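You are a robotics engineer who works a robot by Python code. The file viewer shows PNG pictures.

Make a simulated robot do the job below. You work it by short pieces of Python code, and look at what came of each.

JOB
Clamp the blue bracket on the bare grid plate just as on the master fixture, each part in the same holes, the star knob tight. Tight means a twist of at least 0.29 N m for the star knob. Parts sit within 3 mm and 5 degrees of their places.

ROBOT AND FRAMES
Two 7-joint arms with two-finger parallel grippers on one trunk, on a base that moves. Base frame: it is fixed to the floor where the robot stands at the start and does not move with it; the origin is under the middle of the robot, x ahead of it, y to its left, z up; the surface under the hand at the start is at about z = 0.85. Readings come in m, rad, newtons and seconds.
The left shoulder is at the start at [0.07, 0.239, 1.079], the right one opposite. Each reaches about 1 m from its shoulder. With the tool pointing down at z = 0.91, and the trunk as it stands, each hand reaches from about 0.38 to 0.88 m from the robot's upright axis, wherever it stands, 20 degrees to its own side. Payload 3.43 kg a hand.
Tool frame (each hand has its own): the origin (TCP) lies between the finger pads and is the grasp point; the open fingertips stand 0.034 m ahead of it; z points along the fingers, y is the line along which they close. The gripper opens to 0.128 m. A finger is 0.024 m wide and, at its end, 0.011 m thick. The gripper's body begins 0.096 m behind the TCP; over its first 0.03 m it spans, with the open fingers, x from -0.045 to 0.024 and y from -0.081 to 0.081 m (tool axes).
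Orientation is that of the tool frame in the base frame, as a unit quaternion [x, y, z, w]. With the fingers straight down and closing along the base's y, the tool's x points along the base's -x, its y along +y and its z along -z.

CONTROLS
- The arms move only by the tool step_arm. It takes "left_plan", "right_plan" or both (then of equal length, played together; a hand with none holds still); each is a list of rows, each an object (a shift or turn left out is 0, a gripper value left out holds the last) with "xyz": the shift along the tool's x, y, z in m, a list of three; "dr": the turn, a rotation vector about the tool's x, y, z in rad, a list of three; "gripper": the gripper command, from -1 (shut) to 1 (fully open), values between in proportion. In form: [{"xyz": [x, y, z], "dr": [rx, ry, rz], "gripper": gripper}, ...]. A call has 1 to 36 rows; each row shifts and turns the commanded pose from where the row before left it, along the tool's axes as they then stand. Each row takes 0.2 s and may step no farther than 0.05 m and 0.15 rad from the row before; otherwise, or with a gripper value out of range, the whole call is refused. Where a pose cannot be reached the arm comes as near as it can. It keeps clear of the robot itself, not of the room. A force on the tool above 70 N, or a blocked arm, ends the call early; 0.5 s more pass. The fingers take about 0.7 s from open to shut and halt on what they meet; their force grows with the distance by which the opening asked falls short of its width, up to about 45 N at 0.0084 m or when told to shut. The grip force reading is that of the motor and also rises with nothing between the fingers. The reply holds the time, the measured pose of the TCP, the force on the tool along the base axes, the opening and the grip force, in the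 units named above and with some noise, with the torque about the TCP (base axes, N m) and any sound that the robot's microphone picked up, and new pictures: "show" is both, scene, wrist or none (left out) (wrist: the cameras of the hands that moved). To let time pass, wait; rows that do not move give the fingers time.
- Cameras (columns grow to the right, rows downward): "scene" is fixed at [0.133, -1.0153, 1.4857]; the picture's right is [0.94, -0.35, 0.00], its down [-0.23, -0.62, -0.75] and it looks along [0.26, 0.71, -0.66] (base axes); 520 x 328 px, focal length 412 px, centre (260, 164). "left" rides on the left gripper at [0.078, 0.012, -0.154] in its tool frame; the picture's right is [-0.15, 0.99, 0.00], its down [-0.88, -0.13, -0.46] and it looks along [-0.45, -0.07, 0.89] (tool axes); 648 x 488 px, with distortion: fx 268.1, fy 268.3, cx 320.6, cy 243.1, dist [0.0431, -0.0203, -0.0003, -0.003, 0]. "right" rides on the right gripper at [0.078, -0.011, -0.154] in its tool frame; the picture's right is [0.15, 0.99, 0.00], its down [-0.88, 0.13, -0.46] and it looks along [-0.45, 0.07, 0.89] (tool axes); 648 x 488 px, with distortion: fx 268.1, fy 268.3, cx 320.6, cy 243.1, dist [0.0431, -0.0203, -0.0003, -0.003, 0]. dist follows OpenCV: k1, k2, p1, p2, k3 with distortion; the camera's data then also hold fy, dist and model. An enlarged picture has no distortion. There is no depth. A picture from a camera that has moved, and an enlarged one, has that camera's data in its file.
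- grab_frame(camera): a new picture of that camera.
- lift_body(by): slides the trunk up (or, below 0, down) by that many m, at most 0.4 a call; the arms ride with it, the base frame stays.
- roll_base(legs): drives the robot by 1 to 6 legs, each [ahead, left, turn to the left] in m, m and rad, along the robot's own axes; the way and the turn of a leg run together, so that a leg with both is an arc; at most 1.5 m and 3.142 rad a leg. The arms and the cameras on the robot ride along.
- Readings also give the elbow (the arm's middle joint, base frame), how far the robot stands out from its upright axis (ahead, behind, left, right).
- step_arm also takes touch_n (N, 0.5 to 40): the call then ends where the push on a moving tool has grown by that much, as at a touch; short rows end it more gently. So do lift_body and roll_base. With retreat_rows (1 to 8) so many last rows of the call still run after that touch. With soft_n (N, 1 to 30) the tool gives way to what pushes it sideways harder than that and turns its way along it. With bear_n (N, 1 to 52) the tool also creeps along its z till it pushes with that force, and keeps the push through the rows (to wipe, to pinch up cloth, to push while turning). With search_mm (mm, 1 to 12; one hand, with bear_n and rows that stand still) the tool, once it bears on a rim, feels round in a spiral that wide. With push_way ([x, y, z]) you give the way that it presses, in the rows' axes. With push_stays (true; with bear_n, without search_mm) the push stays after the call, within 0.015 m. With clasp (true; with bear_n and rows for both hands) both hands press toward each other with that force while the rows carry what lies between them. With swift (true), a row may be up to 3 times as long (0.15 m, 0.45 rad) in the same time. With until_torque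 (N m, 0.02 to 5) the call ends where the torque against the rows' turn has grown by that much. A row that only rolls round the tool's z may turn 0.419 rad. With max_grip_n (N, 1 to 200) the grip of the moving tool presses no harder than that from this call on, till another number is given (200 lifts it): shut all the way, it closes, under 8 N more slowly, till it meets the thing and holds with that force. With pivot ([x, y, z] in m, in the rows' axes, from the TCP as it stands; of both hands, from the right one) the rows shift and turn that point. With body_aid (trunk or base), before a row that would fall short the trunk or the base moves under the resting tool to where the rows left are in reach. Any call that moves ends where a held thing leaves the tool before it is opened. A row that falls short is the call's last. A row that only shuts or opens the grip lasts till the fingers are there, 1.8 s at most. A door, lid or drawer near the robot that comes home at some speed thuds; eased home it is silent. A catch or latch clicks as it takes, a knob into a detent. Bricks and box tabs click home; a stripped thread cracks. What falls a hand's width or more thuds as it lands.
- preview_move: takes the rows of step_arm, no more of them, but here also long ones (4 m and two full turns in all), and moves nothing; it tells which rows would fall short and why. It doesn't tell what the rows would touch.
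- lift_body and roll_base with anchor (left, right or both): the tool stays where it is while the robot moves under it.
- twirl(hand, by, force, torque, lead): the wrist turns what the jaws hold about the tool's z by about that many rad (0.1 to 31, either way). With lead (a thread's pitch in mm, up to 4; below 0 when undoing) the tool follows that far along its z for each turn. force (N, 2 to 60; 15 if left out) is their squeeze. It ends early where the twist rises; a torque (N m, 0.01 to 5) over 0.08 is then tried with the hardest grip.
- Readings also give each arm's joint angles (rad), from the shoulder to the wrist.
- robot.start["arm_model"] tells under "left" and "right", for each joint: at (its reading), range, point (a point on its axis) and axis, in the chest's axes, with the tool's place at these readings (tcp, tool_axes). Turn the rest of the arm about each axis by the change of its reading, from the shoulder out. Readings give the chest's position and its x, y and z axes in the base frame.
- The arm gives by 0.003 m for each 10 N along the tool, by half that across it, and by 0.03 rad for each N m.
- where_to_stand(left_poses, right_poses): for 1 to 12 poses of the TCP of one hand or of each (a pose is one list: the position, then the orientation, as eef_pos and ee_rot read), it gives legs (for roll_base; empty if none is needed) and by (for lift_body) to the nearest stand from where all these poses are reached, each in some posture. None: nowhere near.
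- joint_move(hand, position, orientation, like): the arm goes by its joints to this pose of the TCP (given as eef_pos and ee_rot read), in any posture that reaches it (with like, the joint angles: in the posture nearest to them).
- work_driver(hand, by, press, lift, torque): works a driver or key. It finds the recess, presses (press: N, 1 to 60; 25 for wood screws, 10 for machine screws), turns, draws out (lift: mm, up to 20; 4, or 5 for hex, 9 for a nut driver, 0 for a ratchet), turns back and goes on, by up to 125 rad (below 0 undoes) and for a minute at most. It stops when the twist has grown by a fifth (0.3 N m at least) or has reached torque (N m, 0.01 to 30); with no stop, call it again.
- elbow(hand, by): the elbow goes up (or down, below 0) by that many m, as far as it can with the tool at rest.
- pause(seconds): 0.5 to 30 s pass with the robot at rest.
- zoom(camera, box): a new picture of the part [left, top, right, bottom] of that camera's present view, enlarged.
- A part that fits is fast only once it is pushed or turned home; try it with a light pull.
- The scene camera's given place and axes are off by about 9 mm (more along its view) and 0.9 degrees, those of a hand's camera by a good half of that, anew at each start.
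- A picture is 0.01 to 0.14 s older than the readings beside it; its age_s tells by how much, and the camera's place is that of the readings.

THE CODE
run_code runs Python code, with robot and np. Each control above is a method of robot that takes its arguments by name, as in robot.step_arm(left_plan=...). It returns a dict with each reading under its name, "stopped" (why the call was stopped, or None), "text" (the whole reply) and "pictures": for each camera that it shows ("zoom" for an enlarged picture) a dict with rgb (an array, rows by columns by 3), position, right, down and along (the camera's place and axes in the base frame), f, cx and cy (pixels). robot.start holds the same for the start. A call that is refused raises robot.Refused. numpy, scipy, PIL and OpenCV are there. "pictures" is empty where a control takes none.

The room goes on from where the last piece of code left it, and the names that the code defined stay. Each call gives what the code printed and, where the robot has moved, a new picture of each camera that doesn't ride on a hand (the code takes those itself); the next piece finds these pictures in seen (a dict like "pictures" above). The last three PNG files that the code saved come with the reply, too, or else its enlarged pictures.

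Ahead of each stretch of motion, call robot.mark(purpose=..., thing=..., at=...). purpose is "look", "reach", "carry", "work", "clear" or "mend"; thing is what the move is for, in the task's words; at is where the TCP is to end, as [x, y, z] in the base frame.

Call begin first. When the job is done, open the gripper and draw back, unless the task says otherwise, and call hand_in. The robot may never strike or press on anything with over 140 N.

Request:
begin()

```text
The code runs in /workdir/runs/start0.
clock: 0.0
left_eef_pos: [0.5671, -0.0729, 1.173]
left_ee_rot: [0.0, 1.0, 0.001, 0.0]
left_ft_force: [0.4, 0.2, 0.6]
left_ft_torque: [0.0, -0.02, 0.02]
left_finger_gap: 0.1282
left_finger_force: 0.0
left_joint angles: [1.979, 0.01, -1.239, 1.199, -1.281, 2.011, -1.819]
left_elbow: [0.4581, 0.2147, 1.259]
right_eef_pos: [0.3919, -0.4564, 1.1474]
right_ee_rot: [0.0, 1.0, 0.001, -0.002]
right_ft_force: [-0.6, 0.8, -0.1]
right_ft_torque: [0.02, 0.01, -0.05]
right_finger_gap: 0.1278
right_finger_force: 0.3
right_joint angles: [0.093, 2.211, 0.262, 1.941, 2.293, -1.632, 0.449]
right_elbow: [0.0772, -0.5774, 1.3439]
trunk travel left (down, up): [-0.56, 0.38]
robot x, y, heading: [0.001, 0.0013, -0.006]
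stands out: [0.616, 0.299, 0.305, 0.668]
chest position: [0.0036, -0.0014, 1.0783]
chest axes: [[1.0, 0.0, -0.0032], [0.0, 1.0, 0.002], [0.0032, -0.002, 1.0]]
at 0 s; pictures: scene
```

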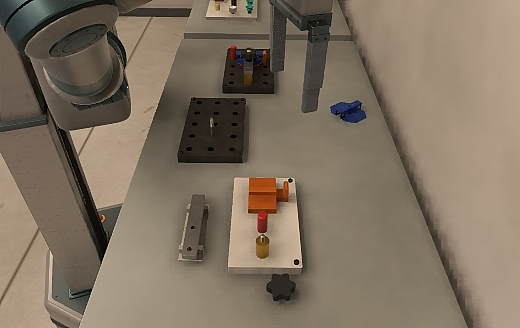

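```python
from PIL import Image
import cv2, json
print(robot.start.keys())
for k,v in robot.start.items():
    if k not in('pictures',): print(k, v)
def save(p,name,sc=1):
    im=Image.fromarray(np.asarray(p['rgb']).astype(np.uint8))
    if sc!=1: im=im.resize((int(im.width*sc),int(im.height*sc)),Image.LANCZOS)
    im.save(name)
r=robot.zoom(camera='scene',box=[200,30,300,105]); z1=r['pictures']['zoom']; save(z1,'z1.png')
print({k:v for k,v in z1.items() if k!='rgb'}, z1['rgb'].shape)
r=robot.grab_frame(camera='left'); L0=r['pictures']['left']; save(L0,'l.png',1.5)
print({k:v for k,v in L0.items() if k!='rgb'})
r=robot.grab_frame(camera='right'); R0=r['pictures']['right']; save(R0,'r.png',1.5)
```

```text
dict_keys(['stopped', 'text', 'clock', 'left_eef_pos', 'left_ee_rot', 'left_ft_force', 'left_ft_torque', 'left_finger_gap', 'left_finger_force', 'left_joint angles', 'left_elbow', 'right_eef_pos', 'right_ee_rot', 'right_ft_force', 'right_ft_torque', 'right_finger_gap', 'right_finger_force', 'right_joint angles', 'right_elbow', 'trunk travel left (down, up)', 'robot x, y, heading', 'stands out', 'chest position', 'chest axes', 'pictures', 'arm_model'])
stopped None
text clock: 0.0
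left_eef_pos: [0.5671, -0.0729, 1.173]
left_ee_rot: [0.0, 1.0, 0.001, 0.0]
left_ft_force: [0.4, 0.2, 0.6]
left_ft_torque: [0.0, -0.02, 0.02]
left_finger_gap: 0.1282
left_finger_force: 0.0
left_joint angles: [1.979, 0.01, -1.239, 1.199, -1.281, 2.011, -1.819]
left_elbow: [0.4581, 0.2147, 1.259]
right_eef_pos: [0.3919, -0.4564, 1.1474]
right_ee_rot: [0.0, 1.0, 0.001, -0.002]
right_ft_force: [-0.6, 0.8, -0.1]
right_ft_torque: [0.02, 0.01, -0.05]
right_finger_gap: 0.1278
right_finger_force: 0.3
right_joint angles: [0.093, 2.211, 0.262, 1.941, 2.293, -1.632, 0.449]
right_elbow: [0.0772, -0.5774, 1.3439]
trunk travel left (down, up): [-0.56, 0.38]
robot x, y, heading: [0.001, 0.0013, -0.006]
stands out: [0.616, 0.299, 0.305, 0.668]
chest position: [0.0036, -0.0014, 1.0783]
chest axes: [[1.0, 0.0, -0.0032], [0.0, 1.0, 0.002], [0.0032, -0.002, 1.0]]
clock 0.0
left_eef_pos [0.5671, -0.0729, 1.173]
left_ee_rot [0.0, 1.0, 0.001, 0.0]
left_ft_force [0.4, 0.2, 0.6]
left_ft_torque [0.0, -0.02, 0.02]
left_finger_gap 0.1282
left_finger_force 0.0
left_joint angles [1.979, 0.01, -1.239, 1.199, -1.281, 2.011, -1.819]
left_elbow [0.4581, 0.2147, 1.259]
right_eef_pos [0.3919, -0.4564, 1.1474]
right_ee_rot [0.0, 1.0, 0.001, -0.002]
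right_ft_force [-0.6, 0.8, -0.1]
right_ft_torque [0.02, 0.01, -0.05]
right_finger_gap 0.1278
right_finger_force 0.3
right_joint angles [0.093, 2.211, 0.262, 1.941, 2.293, -1.632, 0.449]
right_elbow [0.0772, -0.5774, 1.3439]
trunk travel left (down, up) [-0.56, 0.38]
robot x, y, heading [0.001, 0.0013, -0.006]
stands out [0.616, 0.299, 0.305, 0.668]
chest position [0.0036, -0.0014, 1.0783]
chest axes [[1.0, 0.0, -0.0032], [0.0, 1.0, 0.002], [0.0032, -0.002, 1.0]]
arm_model {'left': {'at': [1.9792, 0.0103, -1.23866, 1.19922, -1.28177, 2.00992, -1.81881], 'range': [[-1.15192, 2.96706], [-0.40143, 2.56563], [-2.56563, 2.56563], [0.03491, 2.51327], [-2.86234, 2.86234], [-2.00713, 2.00713], [-3.00197, 3.00197]], 'point': [[0.0665, 0.1654, 0.0002], [0.0665, 0.2416, 0.0001], [0.1843, 0.243, 0.0515], [0.4552, 0.2155, 0.1814], [0.5081, 0.1326, 0.2362], [0.5583, -0.0679, 0.3344], [0.5587, -0.0681, 0.2794]], 'axis': [[0.0, -1.0, 0.002], [-0.4001, 0.0018, 0.9165], [-0.9164, -0.0111, -0.4001], [0.3813, -0.3277, -0.8644], [-0.2195, 0.8762, -0.429], [0.9694, 0.2453, 0.005], [-0.0059, 0.0029, 1.0]], 'slides': [False, False, False, False, False, False, False], 'tcp': [0.5597, -0.0686, 0.0984], 'tool_axes': [[-1.0, 0.0002, -0.0059], [0.0003, 1.0, -0.0029], [0.0059, -0.0029, -1.0]]}, 'right': {'at': [0.0932, 2.21063, 0.26232, 1.94046, 2.29389, -1.63136, 0.44942], 'range': [[-1.15192, 2.96706], [-0.40143, 2.56563], [-2.56563, 2.56563], [0.03491, 2.51327], [-2.86234, 2.86234], [-2.00713, 2.00713], [-3.00197, 3.00197]], 'point': [[0.0665, -0.1611, 0.0009], [0.0665, -0.2373, 0.001], [0.0591, -0.3402, 0.0776], [0.0726, -0.5753, 0.2661], [0.1788, -0.5511, 0.2947], [0.3844, -0.4517, 0.3094], [0.3847, -0.4519, 0.2544]], 'axis': [[0.0, -1.0, 0.002], [-0.9954, -0.0002, -0.0963], [-0.0575, -0.801, 0.596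], [-0.3326, 0.5782, 0.745], [0.8985, 0.4343, 0.0641], [0.4349, -0.9005, 0.0049], [0.0054, -0.0028, -1.0]], 'slides': [False, False, False, False, False, False, False], 'tcp': [0.3857, -0.4524, 0.0734], 'tool_axes': [[-1.0, -0.0005, -0.0054], [-0.0005, 1.0, -0.0029], [0.0054, -0.0028, -1.0]]}}
{'position': array([ 0.133 , -1.0153,  1.4857]), 'right': array([ 0.9385, -0.3453,  0.    ]), 'down': array([-0.2267, -0.6161, -0.7543]), 'along': array([ 0.2605,  0.7079, -0.6565]), 'f': 1801.9, 'cx': 303.7, 'cy': 586.0, 'age_s': 0.077} (328, 520, 3)
{'position': array([ 0.4913, -0.0618,  1.3282]), 'right': array([1.460e-01, 9.893e-01, 7.000e-04]), 'down': array([ 0.8806, -0.1303,  0.4554]), 'along': array([ 0.4506, -0.0659, -0.8902]), 'f': 268.1, 'cx': 320.6, 'cy': 243.1, 'fy': 268.3, 'dist': array([ 0.0431, -0.0203, -0.0003, -0.003 ,  0.    ]), 'model': 'radial', 'age_s': 0.033}
at 0 s; pictures: z1.png, l.png, r.png
```

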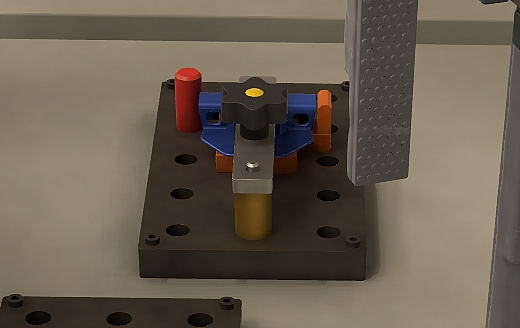

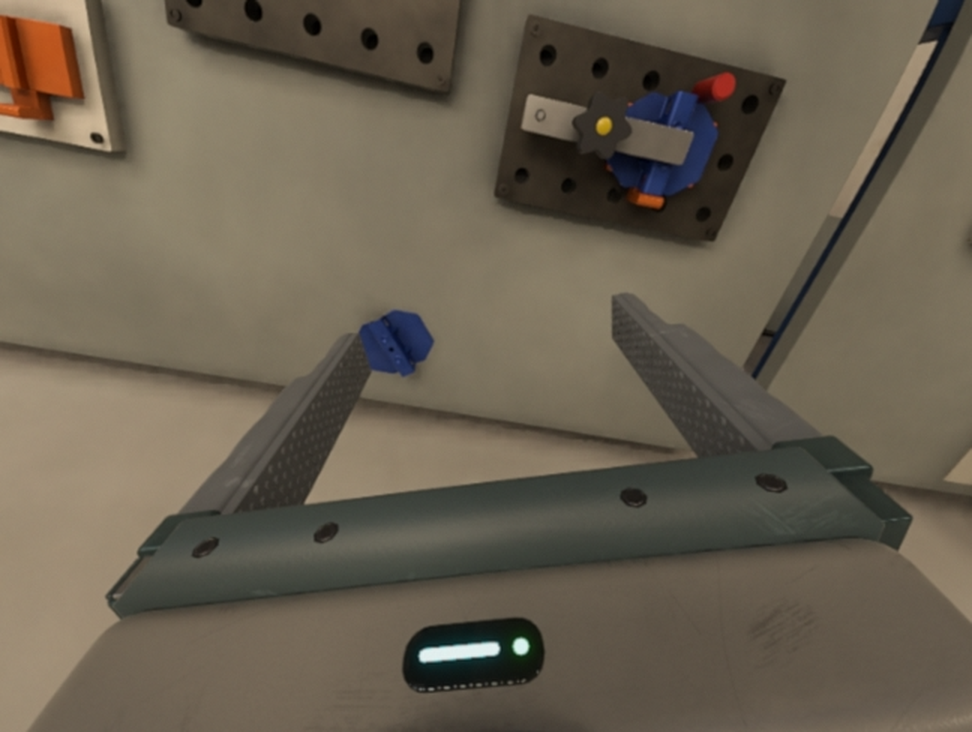

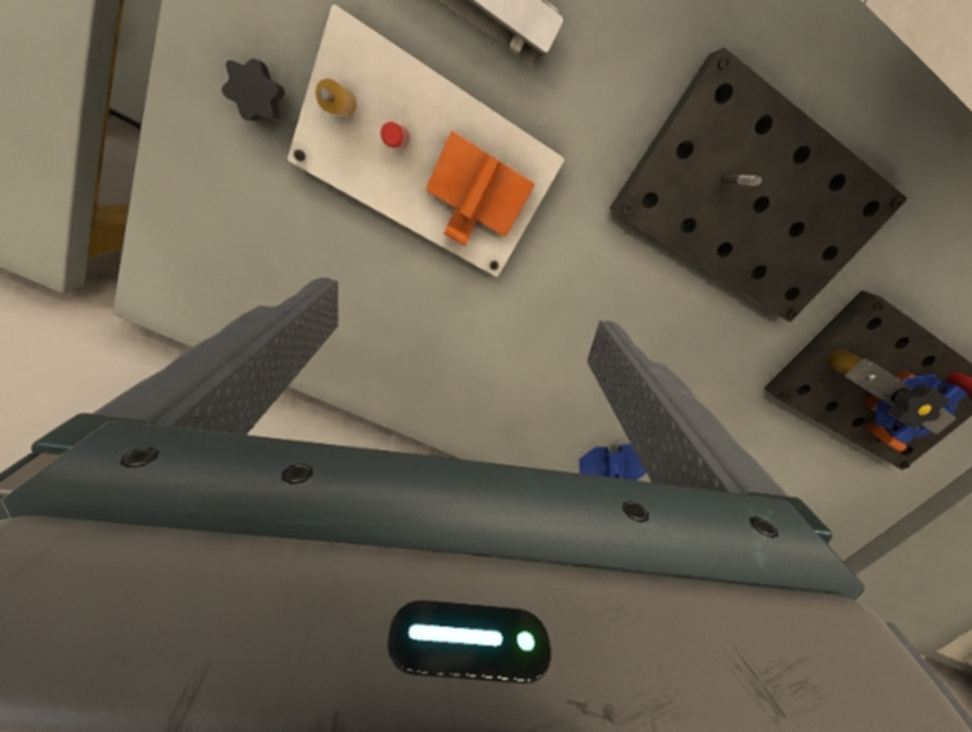

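```python
Z={}
def zoom(cam,box,name,sc=1.6):
    r=robot.zoom(camera=cam,box=box); p=r['pictures']['zoom']; Z[name]=p; save(p,name+'.png',sc); 
    print(name,p['rgb'].shape,p['f'],p['cx'],p['cy'])
    return p
zoom('left',[320,0,540,165],'mL')
zoom('right',[498,190,648,320],'mR')
zoom('scene',[210,40,290,98],'mS',2)
```

```text
mL (488, 648, 3) 798.1 1.4 713.8
mR (488, 648, 3) 1017.0 -625.9 198.7
mS (328, 520, 3) 2330.1 316.6 701.2
at 0 s; pictures: mL.png, mR.png, mS.png
```

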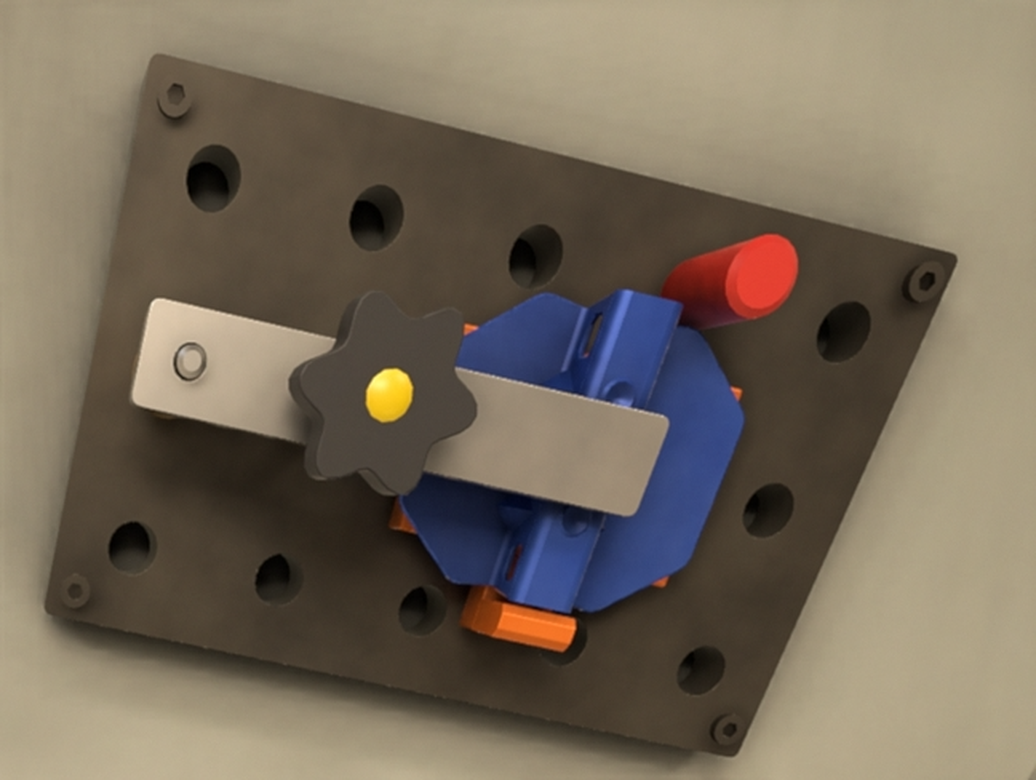

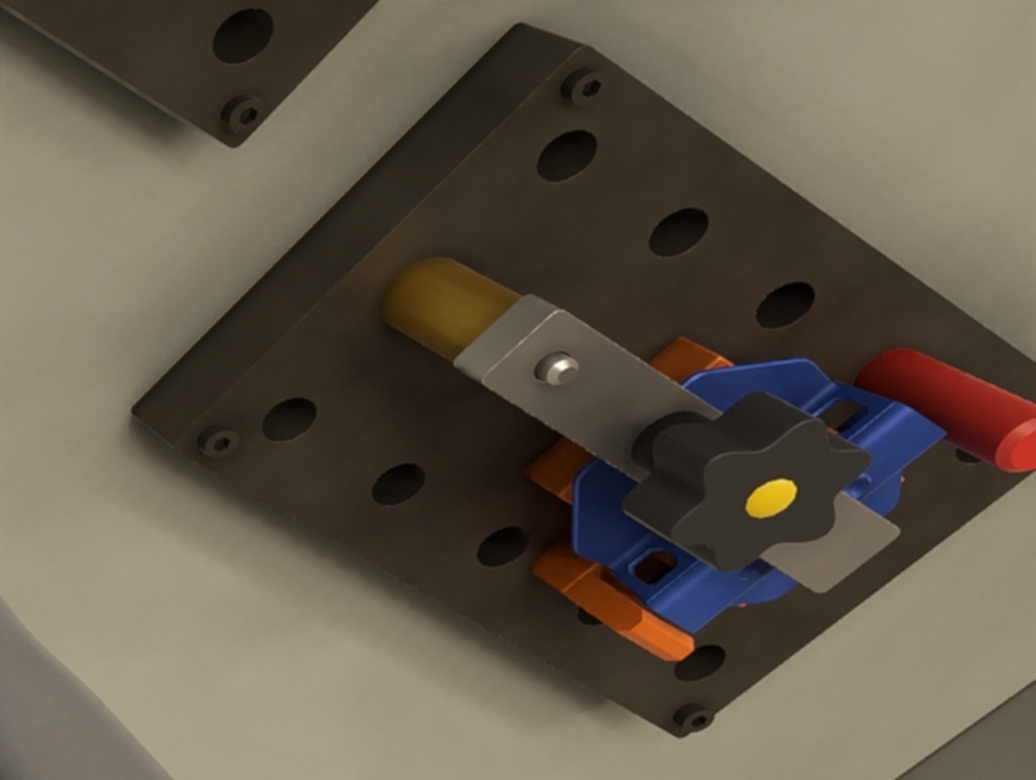

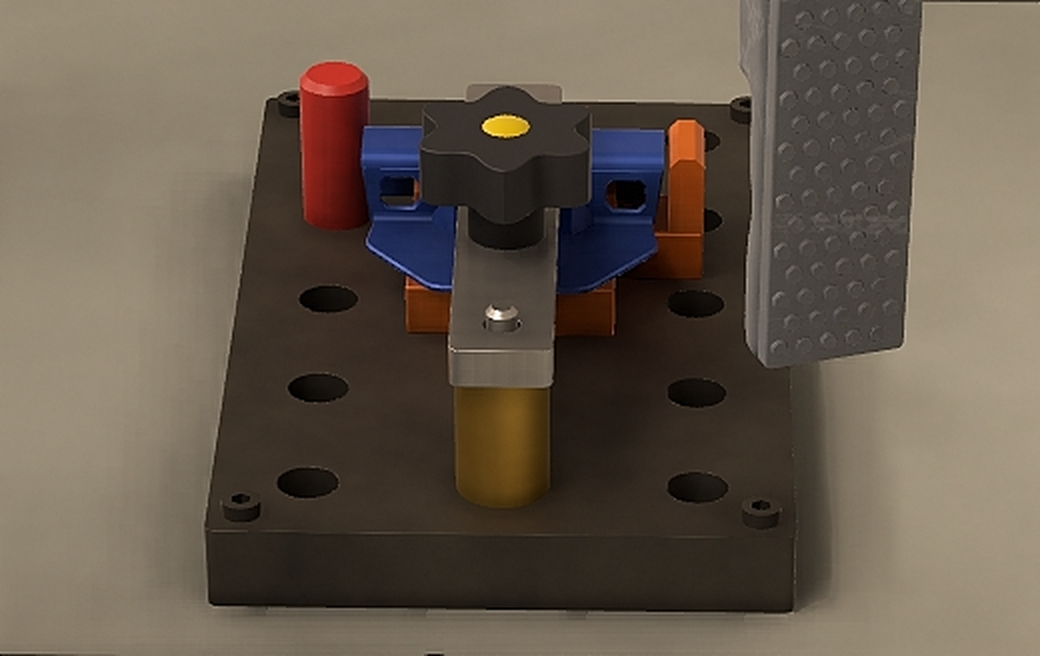

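```python
zoom('scene',[215,170,325,240],'tS',2)
zoom('scene',[215,230,335,310],'kS',2)
zoom('scene',[140,185,260,270],'sS',2)
```

```text
tS (328, 520, 3) 1930.7 213.1 -28.1
kS (328, 520, 3) 1689.3 198.5 -270.6
sS (328, 520, 3) 1589.9 491.5 -81.0
at 0 s; pictures: tS.png, kS.png, sS.png
```

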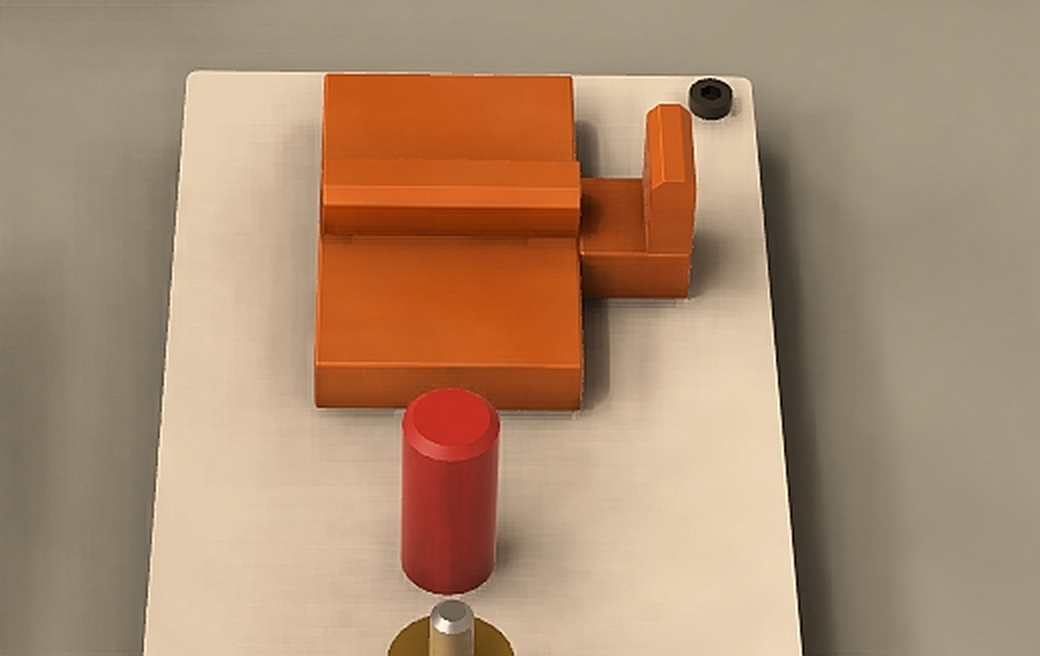

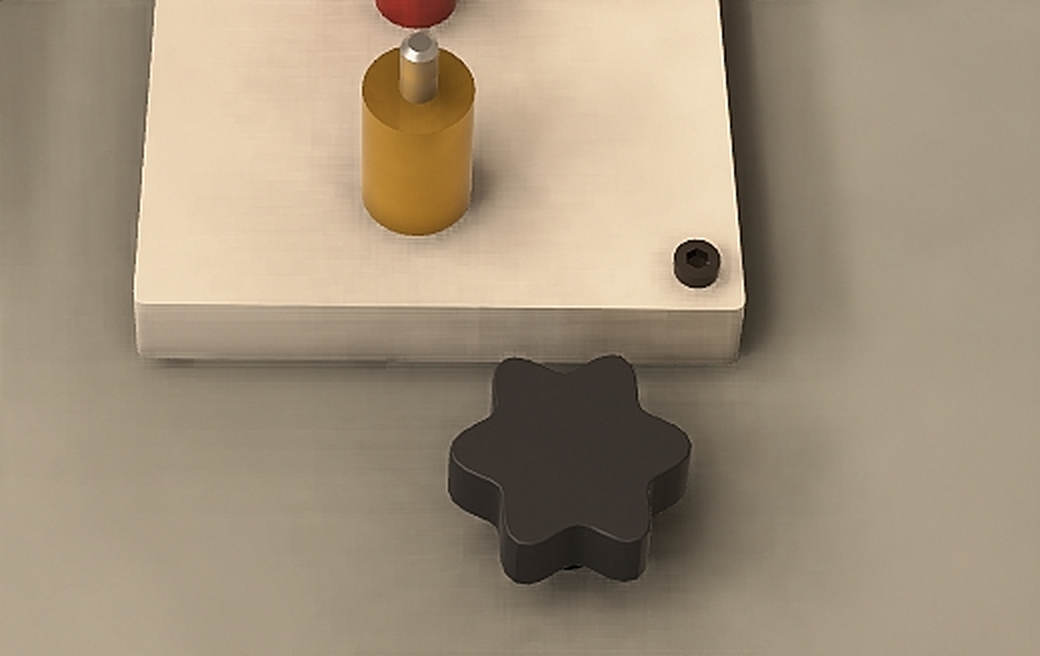

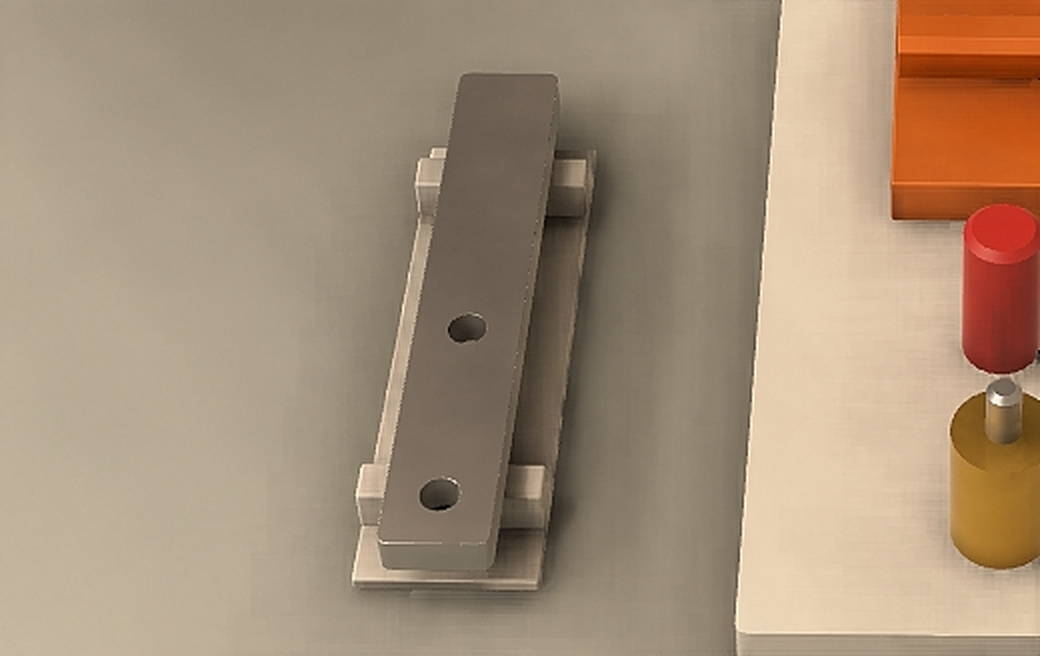

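```python
zoom('scene',[315,90,385,134],'bS',2)
zoom('scene',[155,90,275,170],'pS',2)
zoom('left',[215,190,315,265],'bL')
```

```text
bS (328, 520, 3) 3060.8 -408.6 550.3
pS (328, 520, 3) 1689.3 444.5 303.4
bL (488, 648, 3) 1748.2 683.0 345.0
at 0 s; pictures: bS.png, pS.png, bL.png
```

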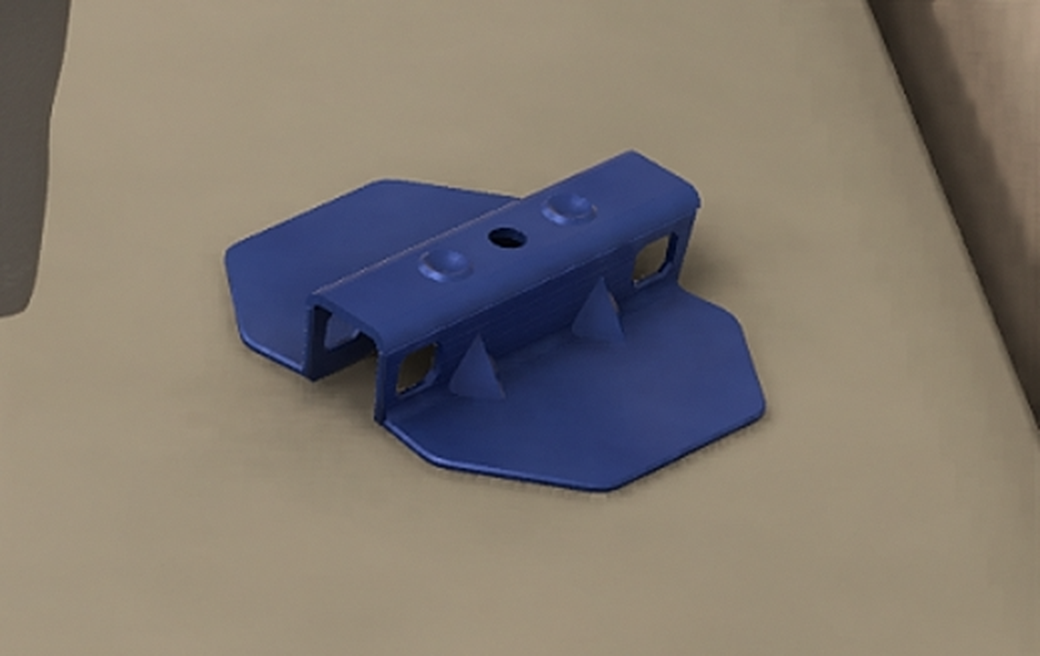

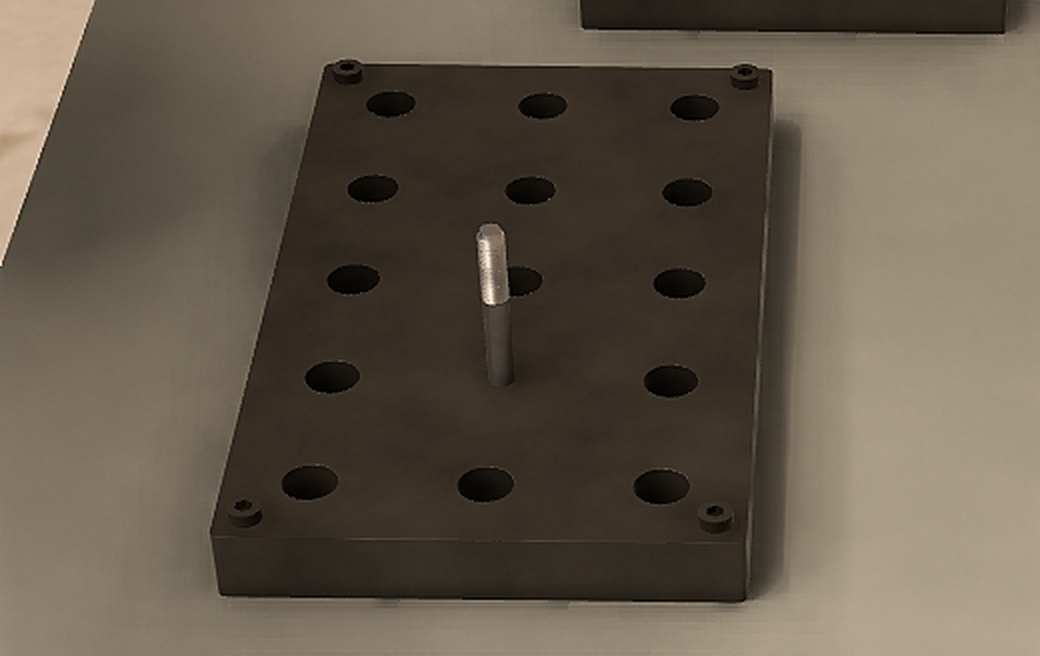

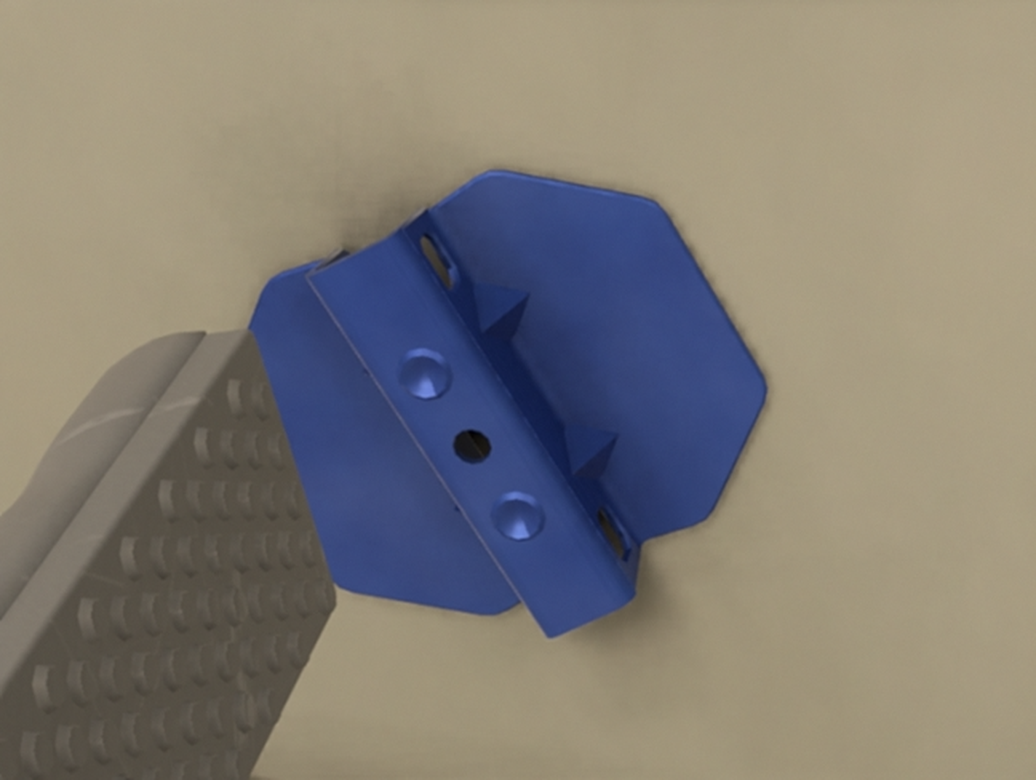

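```python
zoom('right',[250,70,400,190],'tR')
zoom('right',[130,0,290,120],'kR')
zoom('right',[390,20,630,220],'pR')
```

```text
tR (488, 648, 3) 1110.3 304.8 706.0
kR (488, 648, 3) 1112.0 769.4 985.0
pR (488, 648, 3) 650.8 -138.2 542.4
at 0 s; pictures: tR.png, kR.png, pR.png
```

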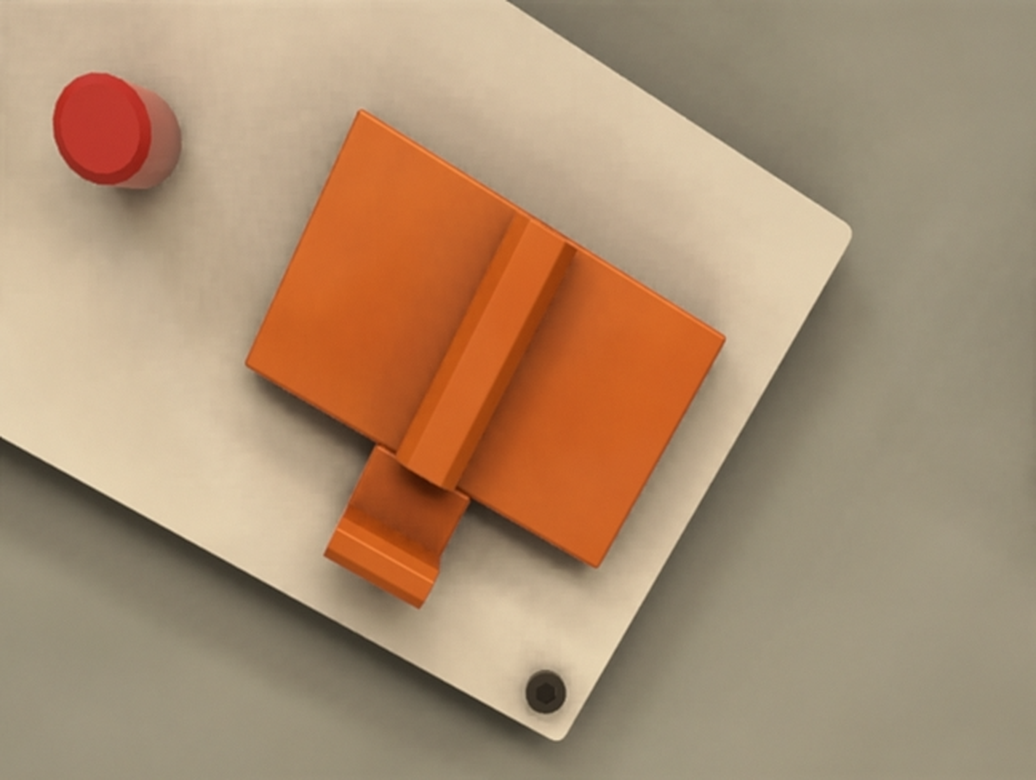

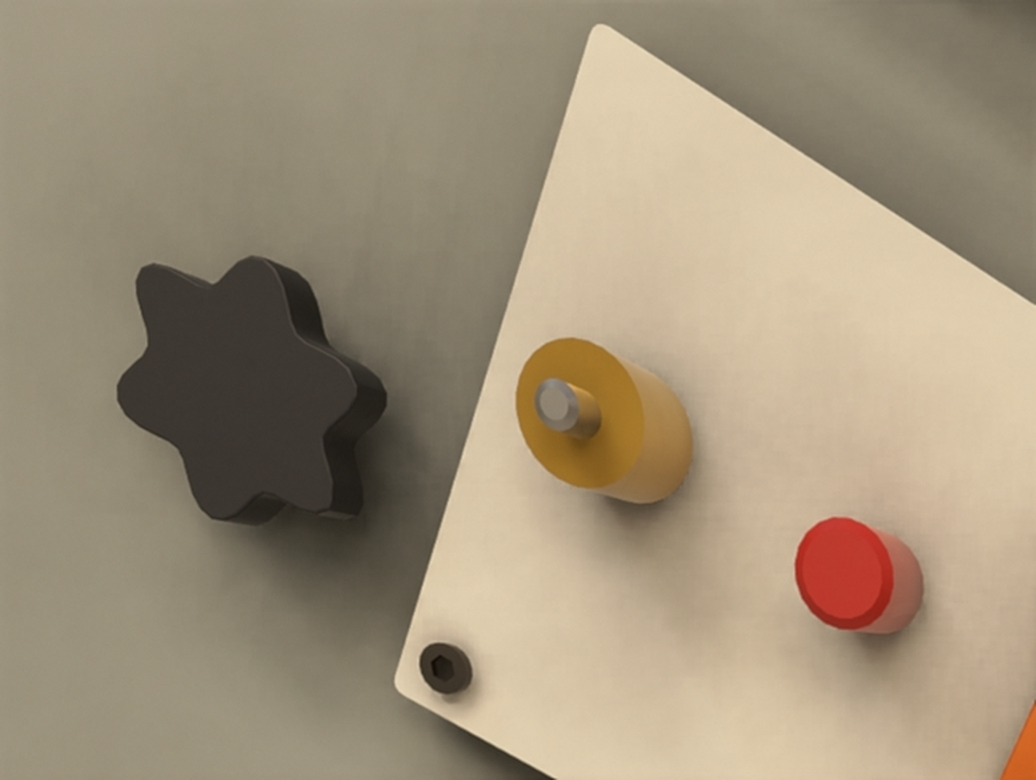

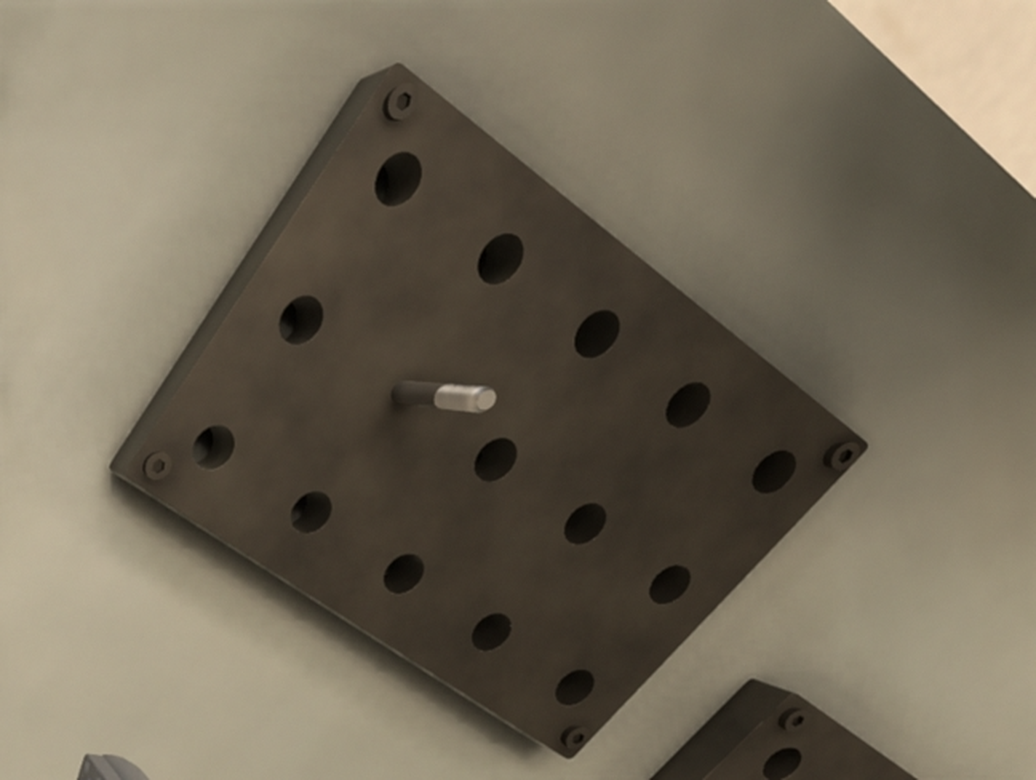

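```python
from scipy.spatial.transform import Rotation as Rot
from scipy.optimize import least_squares
np.set_printoptions(precision=4,suppress=True,linewidth=160)
def ray(p,u,v,sc=1):
    u=(u+0.5)/sc-0.5; v=(v+0.5)/sc-0.5
    if 'dist' in p and p['dist'] is not None:
        K=np.array([[p['f'],0,p['cx']],[0,p['fy'],p['cy']],[0,0,1]])
        x,y=cv2.undistortPoints(np.array([[[u,v]]],float),K,np.array(p['dist'],float))[0,0]
    else: x=(u-p['cx'])/p['f']; y=(v-p['cy'])/p['f']
    d=np.array(p['along'])+x*np.array(p['right'])+y*np.array(p['down'])
    return np.array(p['position']),d/np.linalg.norm(d)
def onz(p,u,v,z,sc=1):
    o,d=ray(p,u,v,sc); return o+d*(z-o[2])/d[2]
def tri(rays):
    A=np.zeros((3,3));b=np.zeros(3)
    for o,d in rays:
        M=np.eye(3)-np.outer(d,d);A+=M;b+=M@o
    x=np.linalg.solve(A,b)
    return x,[round(float(np.linalg.norm(np.cross(x-o,d))),4) for o,d in rays]
pS={(0,0):(310,482),(0,1):(486,484),(0,2):(662,486),(1,0):(332,376),(1,2):(671,381),(2,0):(353,279),(2,2):(679,283),(3,0):(373,188),(3,1):(530,190),(3,2):(687,192),(4,0):(391,104),(4,1):(542,105),(4,2):(694,107)}
pR={(0,0):(398,179),(0,1):(301,320),(0,2):(213,447),(1,0):(501,258),(1,2):(311,512),(2,0):(597,333),(2,1):(496,459),(2,2):(404,574),(3,0):(688,404),(3,1):(585,523),(3,2):(491,632),(4,0):(774,471),(4,1):(670,584),(4,2):(574,687)}
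for k in pS:
    print(k,*tri([ray(Z['pS'],*pS[k],2),ray(Z['pR'],*pR[k],1.6)]))
print('stud top',*tri([ray(Z['pS'],490,229,2),ray(Z['pR'],485,399,1.6)]))
mS={(0,0):(307,482),(1,0):(318,387),(2,0):(328,298),(0,2):(697,487),(1,2):(696,392),(2,2):(695,303)}
mL={(0,0):(213,178),(1,0):(376,217),(2,0):(536,256),(4,0):(843,332),(4,1):(769,509),(0,2):(132,547),(1,2):(279,578),(2,2):(423,609),(4,2):(701,670)}
mR={(0,0):(567,156),(1,0):(679,232),(2,0):(786,304),(0,2):(289,419),(1,2):(399,484),(2,2):(503,546)}
for k in mS:
    print(k,*tri([ray(Z['mS'],*mS[k],2),ray(Z['mL'],*mL[k],1.6),ray(Z['mR'],*mR[k],1.6)]),*tri([ray(Z['mL'],*mL[k],1.6),ray(Z['mR'],*mR[k],1.6)]))
print('red top',*tri([ray(Z['tS'],451,416,2),ray(Z['kR'],841,570,1.6)]))
print('pillar tip',*tri([ray(Z['kS'],419,42,2),ray(Z['kR'],553,404,1.6)]))
print('pillar shoulder',*tri([ray(Z['kS'],419,89,2),ray(Z['kR'],580,412,1.6)]))
print('knob top',*tri([ray(Z['kS'],570,449,2),ray(Z['kR'],237,388,1.6)]))
print('tray screw',*tri([ray(Z['kS'],697,258,2),ray(Z['kR'],442,668,1.6)]))
print('bracket hole',*tri([ray(Z['bS'],507,237,2),ray(Z['bL'],472,446,1.6)]))
for a,b in [((315,364),(361,110)),((583,366),(246,363)),((572,77),(597,567)),((325,74),(725,338))]:
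    print('nest corner',*tri([ray(Z['tS'],*a,2),ray(Z['tR'],*b,1.6)]))
```

```text
(0, 0) [ 0.2368 -0.2715  0.8923] [0.0024, 0.0024]
(0, 1) [ 0.282  -0.2886  0.8926] [0.0014, 0.0014]
(0, 2) [ 0.327  -0.3056  0.8925] [0.0004, 0.0004]
(1, 0) [ 0.2534 -0.2283  0.8943] [0.0024, 0.0024]
(1, 2) [ 0.3434 -0.262   0.8939] [0.0004, 0.0004]
(2, 0) [ 0.2699 -0.1857  0.8959] [0.0025, 0.0025]
(2, 2) [ 0.3596 -0.2188  0.8955] [0.0005, 0.0005]
(3, 0) [ 0.2864 -0.1437  0.898 ] [0.0025, 0.0025]
(3, 1) [ 0.3308 -0.1611  0.8987] [0.0015, 0.0015]
(3, 2) [ 0.3754 -0.1774  0.8982] [0.0006, 0.0006]
(4, 0) [ 0.3026 -0.1016  0.8996] [0.0025, 0.0025]
(4, 1) [ 0.3467 -0.1195  0.9009] [0.0016, 0.0016]
(4, 2) [ 0.3908 -0.1366  0.901 ] [0.0006, 0.0006]
stud top [ 0.2985 -0.248   0.9482] [0.0015, 0.0015]
(0, 0) [0.42   0.0089 0.87  ] [0.0061, 0.002, 0.0074] [0.4193 0.0125 0.8573] [0.0007, 0.0007]
(1, 0) [0.437  0.0554 0.8703] [0.006, 0.002, 0.0074] [0.4365 0.0604 0.8573] [0.0012, 0.0012]
(2, 0) [0.454  0.1022 0.8703] [0.006, 0.0022, 0.0075] [0.4537 0.1086 0.8568] [0.0015, 0.0015]
(0, 2) [ 0.5145 -0.0242  0.868 ] [0.0059, 0.0022, 0.0071] [ 0.5156 -0.0214  0.8556] [0.0009, 0.0009]
(1, 2) [0.5315 0.0227 0.8681] [0.0058, 0.0025, 0.0069] [0.5328 0.0268 0.8557] [0.0014, 0.0014]
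(2, 2) [0.5487 0.0697 0.868 ] [0.0058, 0.0029, 0.0069] [0.5503 0.075  0.8553] [0.0019, 0.0019]
red top [ 0.3109 -0.5427  0.9248] [0.001, 0.001]
pillar tip [ 0.2927 -0.5925  0.9311] [0.0006, 0.0006]
pillar shoulder [ 0.2925 -0.5927  0.916 ] [0.0008, 0.0008]
knob top [ 0.2969 -0.6678  0.8879] [0.001, 0.001]
tray screw [ 0.3408 -0.6322  0.8844] [0.0011, 0.0011]
bracket hole [ 0.6886 -0.2051  0.8666] [0.0016, 0.0016]
nest corner [ 0.2993 -0.4964  0.897 ] [0.0001, 0.0001]
nest corner [ 0.35   -0.5154  0.8965] [0.0013, 0.0013]
nest corner [ 0.3796 -0.4352  0.8983] [0.0013, 0.0013]
nest corner [ 0.3291 -0.4167  0.8996] [0.0001, 0.0001]
at 0 s; pictures: none, as the robot has not moved
```

```python
for n in ['tR','kR','pR','mR']: print(n,Z[n]['position'],Z[n]['right'],Z[n]['down'],Z[n]['along'])
r=robot.grab_frame(camera='right'); print(r.keys()); print(r['text'])
zoom('right',[170,165,278,246],'fR1')
zoom('right',[360,195,468,276],'fR2')
zoom('scene',[250,10,350,120],'fS',2)
```

```text
tR [ 0.3148 -0.4693  1.3027] [-0.148   0.989   0.0019] [0.8803 0.1309 0.456 ] [ 0.4507  0.069  -0.89  ]
kR [ 0.3148 -0.4693  1.3027] [-0.148   0.989   0.0019] [0.8803 0.1309 0.456 ] [ 0.4507  0.069  -0.89  ]
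pR [ 0.3148 -0.4693  1.3027] [-0.148   0.989   0.0019] [0.8803 0.1309 0.456 ] [ 0.4507  0.069  -0.89  ]
mR [ 0.3148 -0.4693  1.3027] [-0.148   0.989   0.0019] [0.8803 0.1309 0.456 ] [ 0.4507  0.069  -0.89  ]
dict_keys(['stopped', 'text', 'taken', 'pictures'])
taken
fR1 (488, 648, 3) 1625.2 901.3 470.1
fR2 (488, 648, 3) 1618.5 -237.1 289.3
fS (328, 520, 3) 1228.6 140.7 459.2
at 0 s; pictures: fR1.png, fR2.png, fS.png
```

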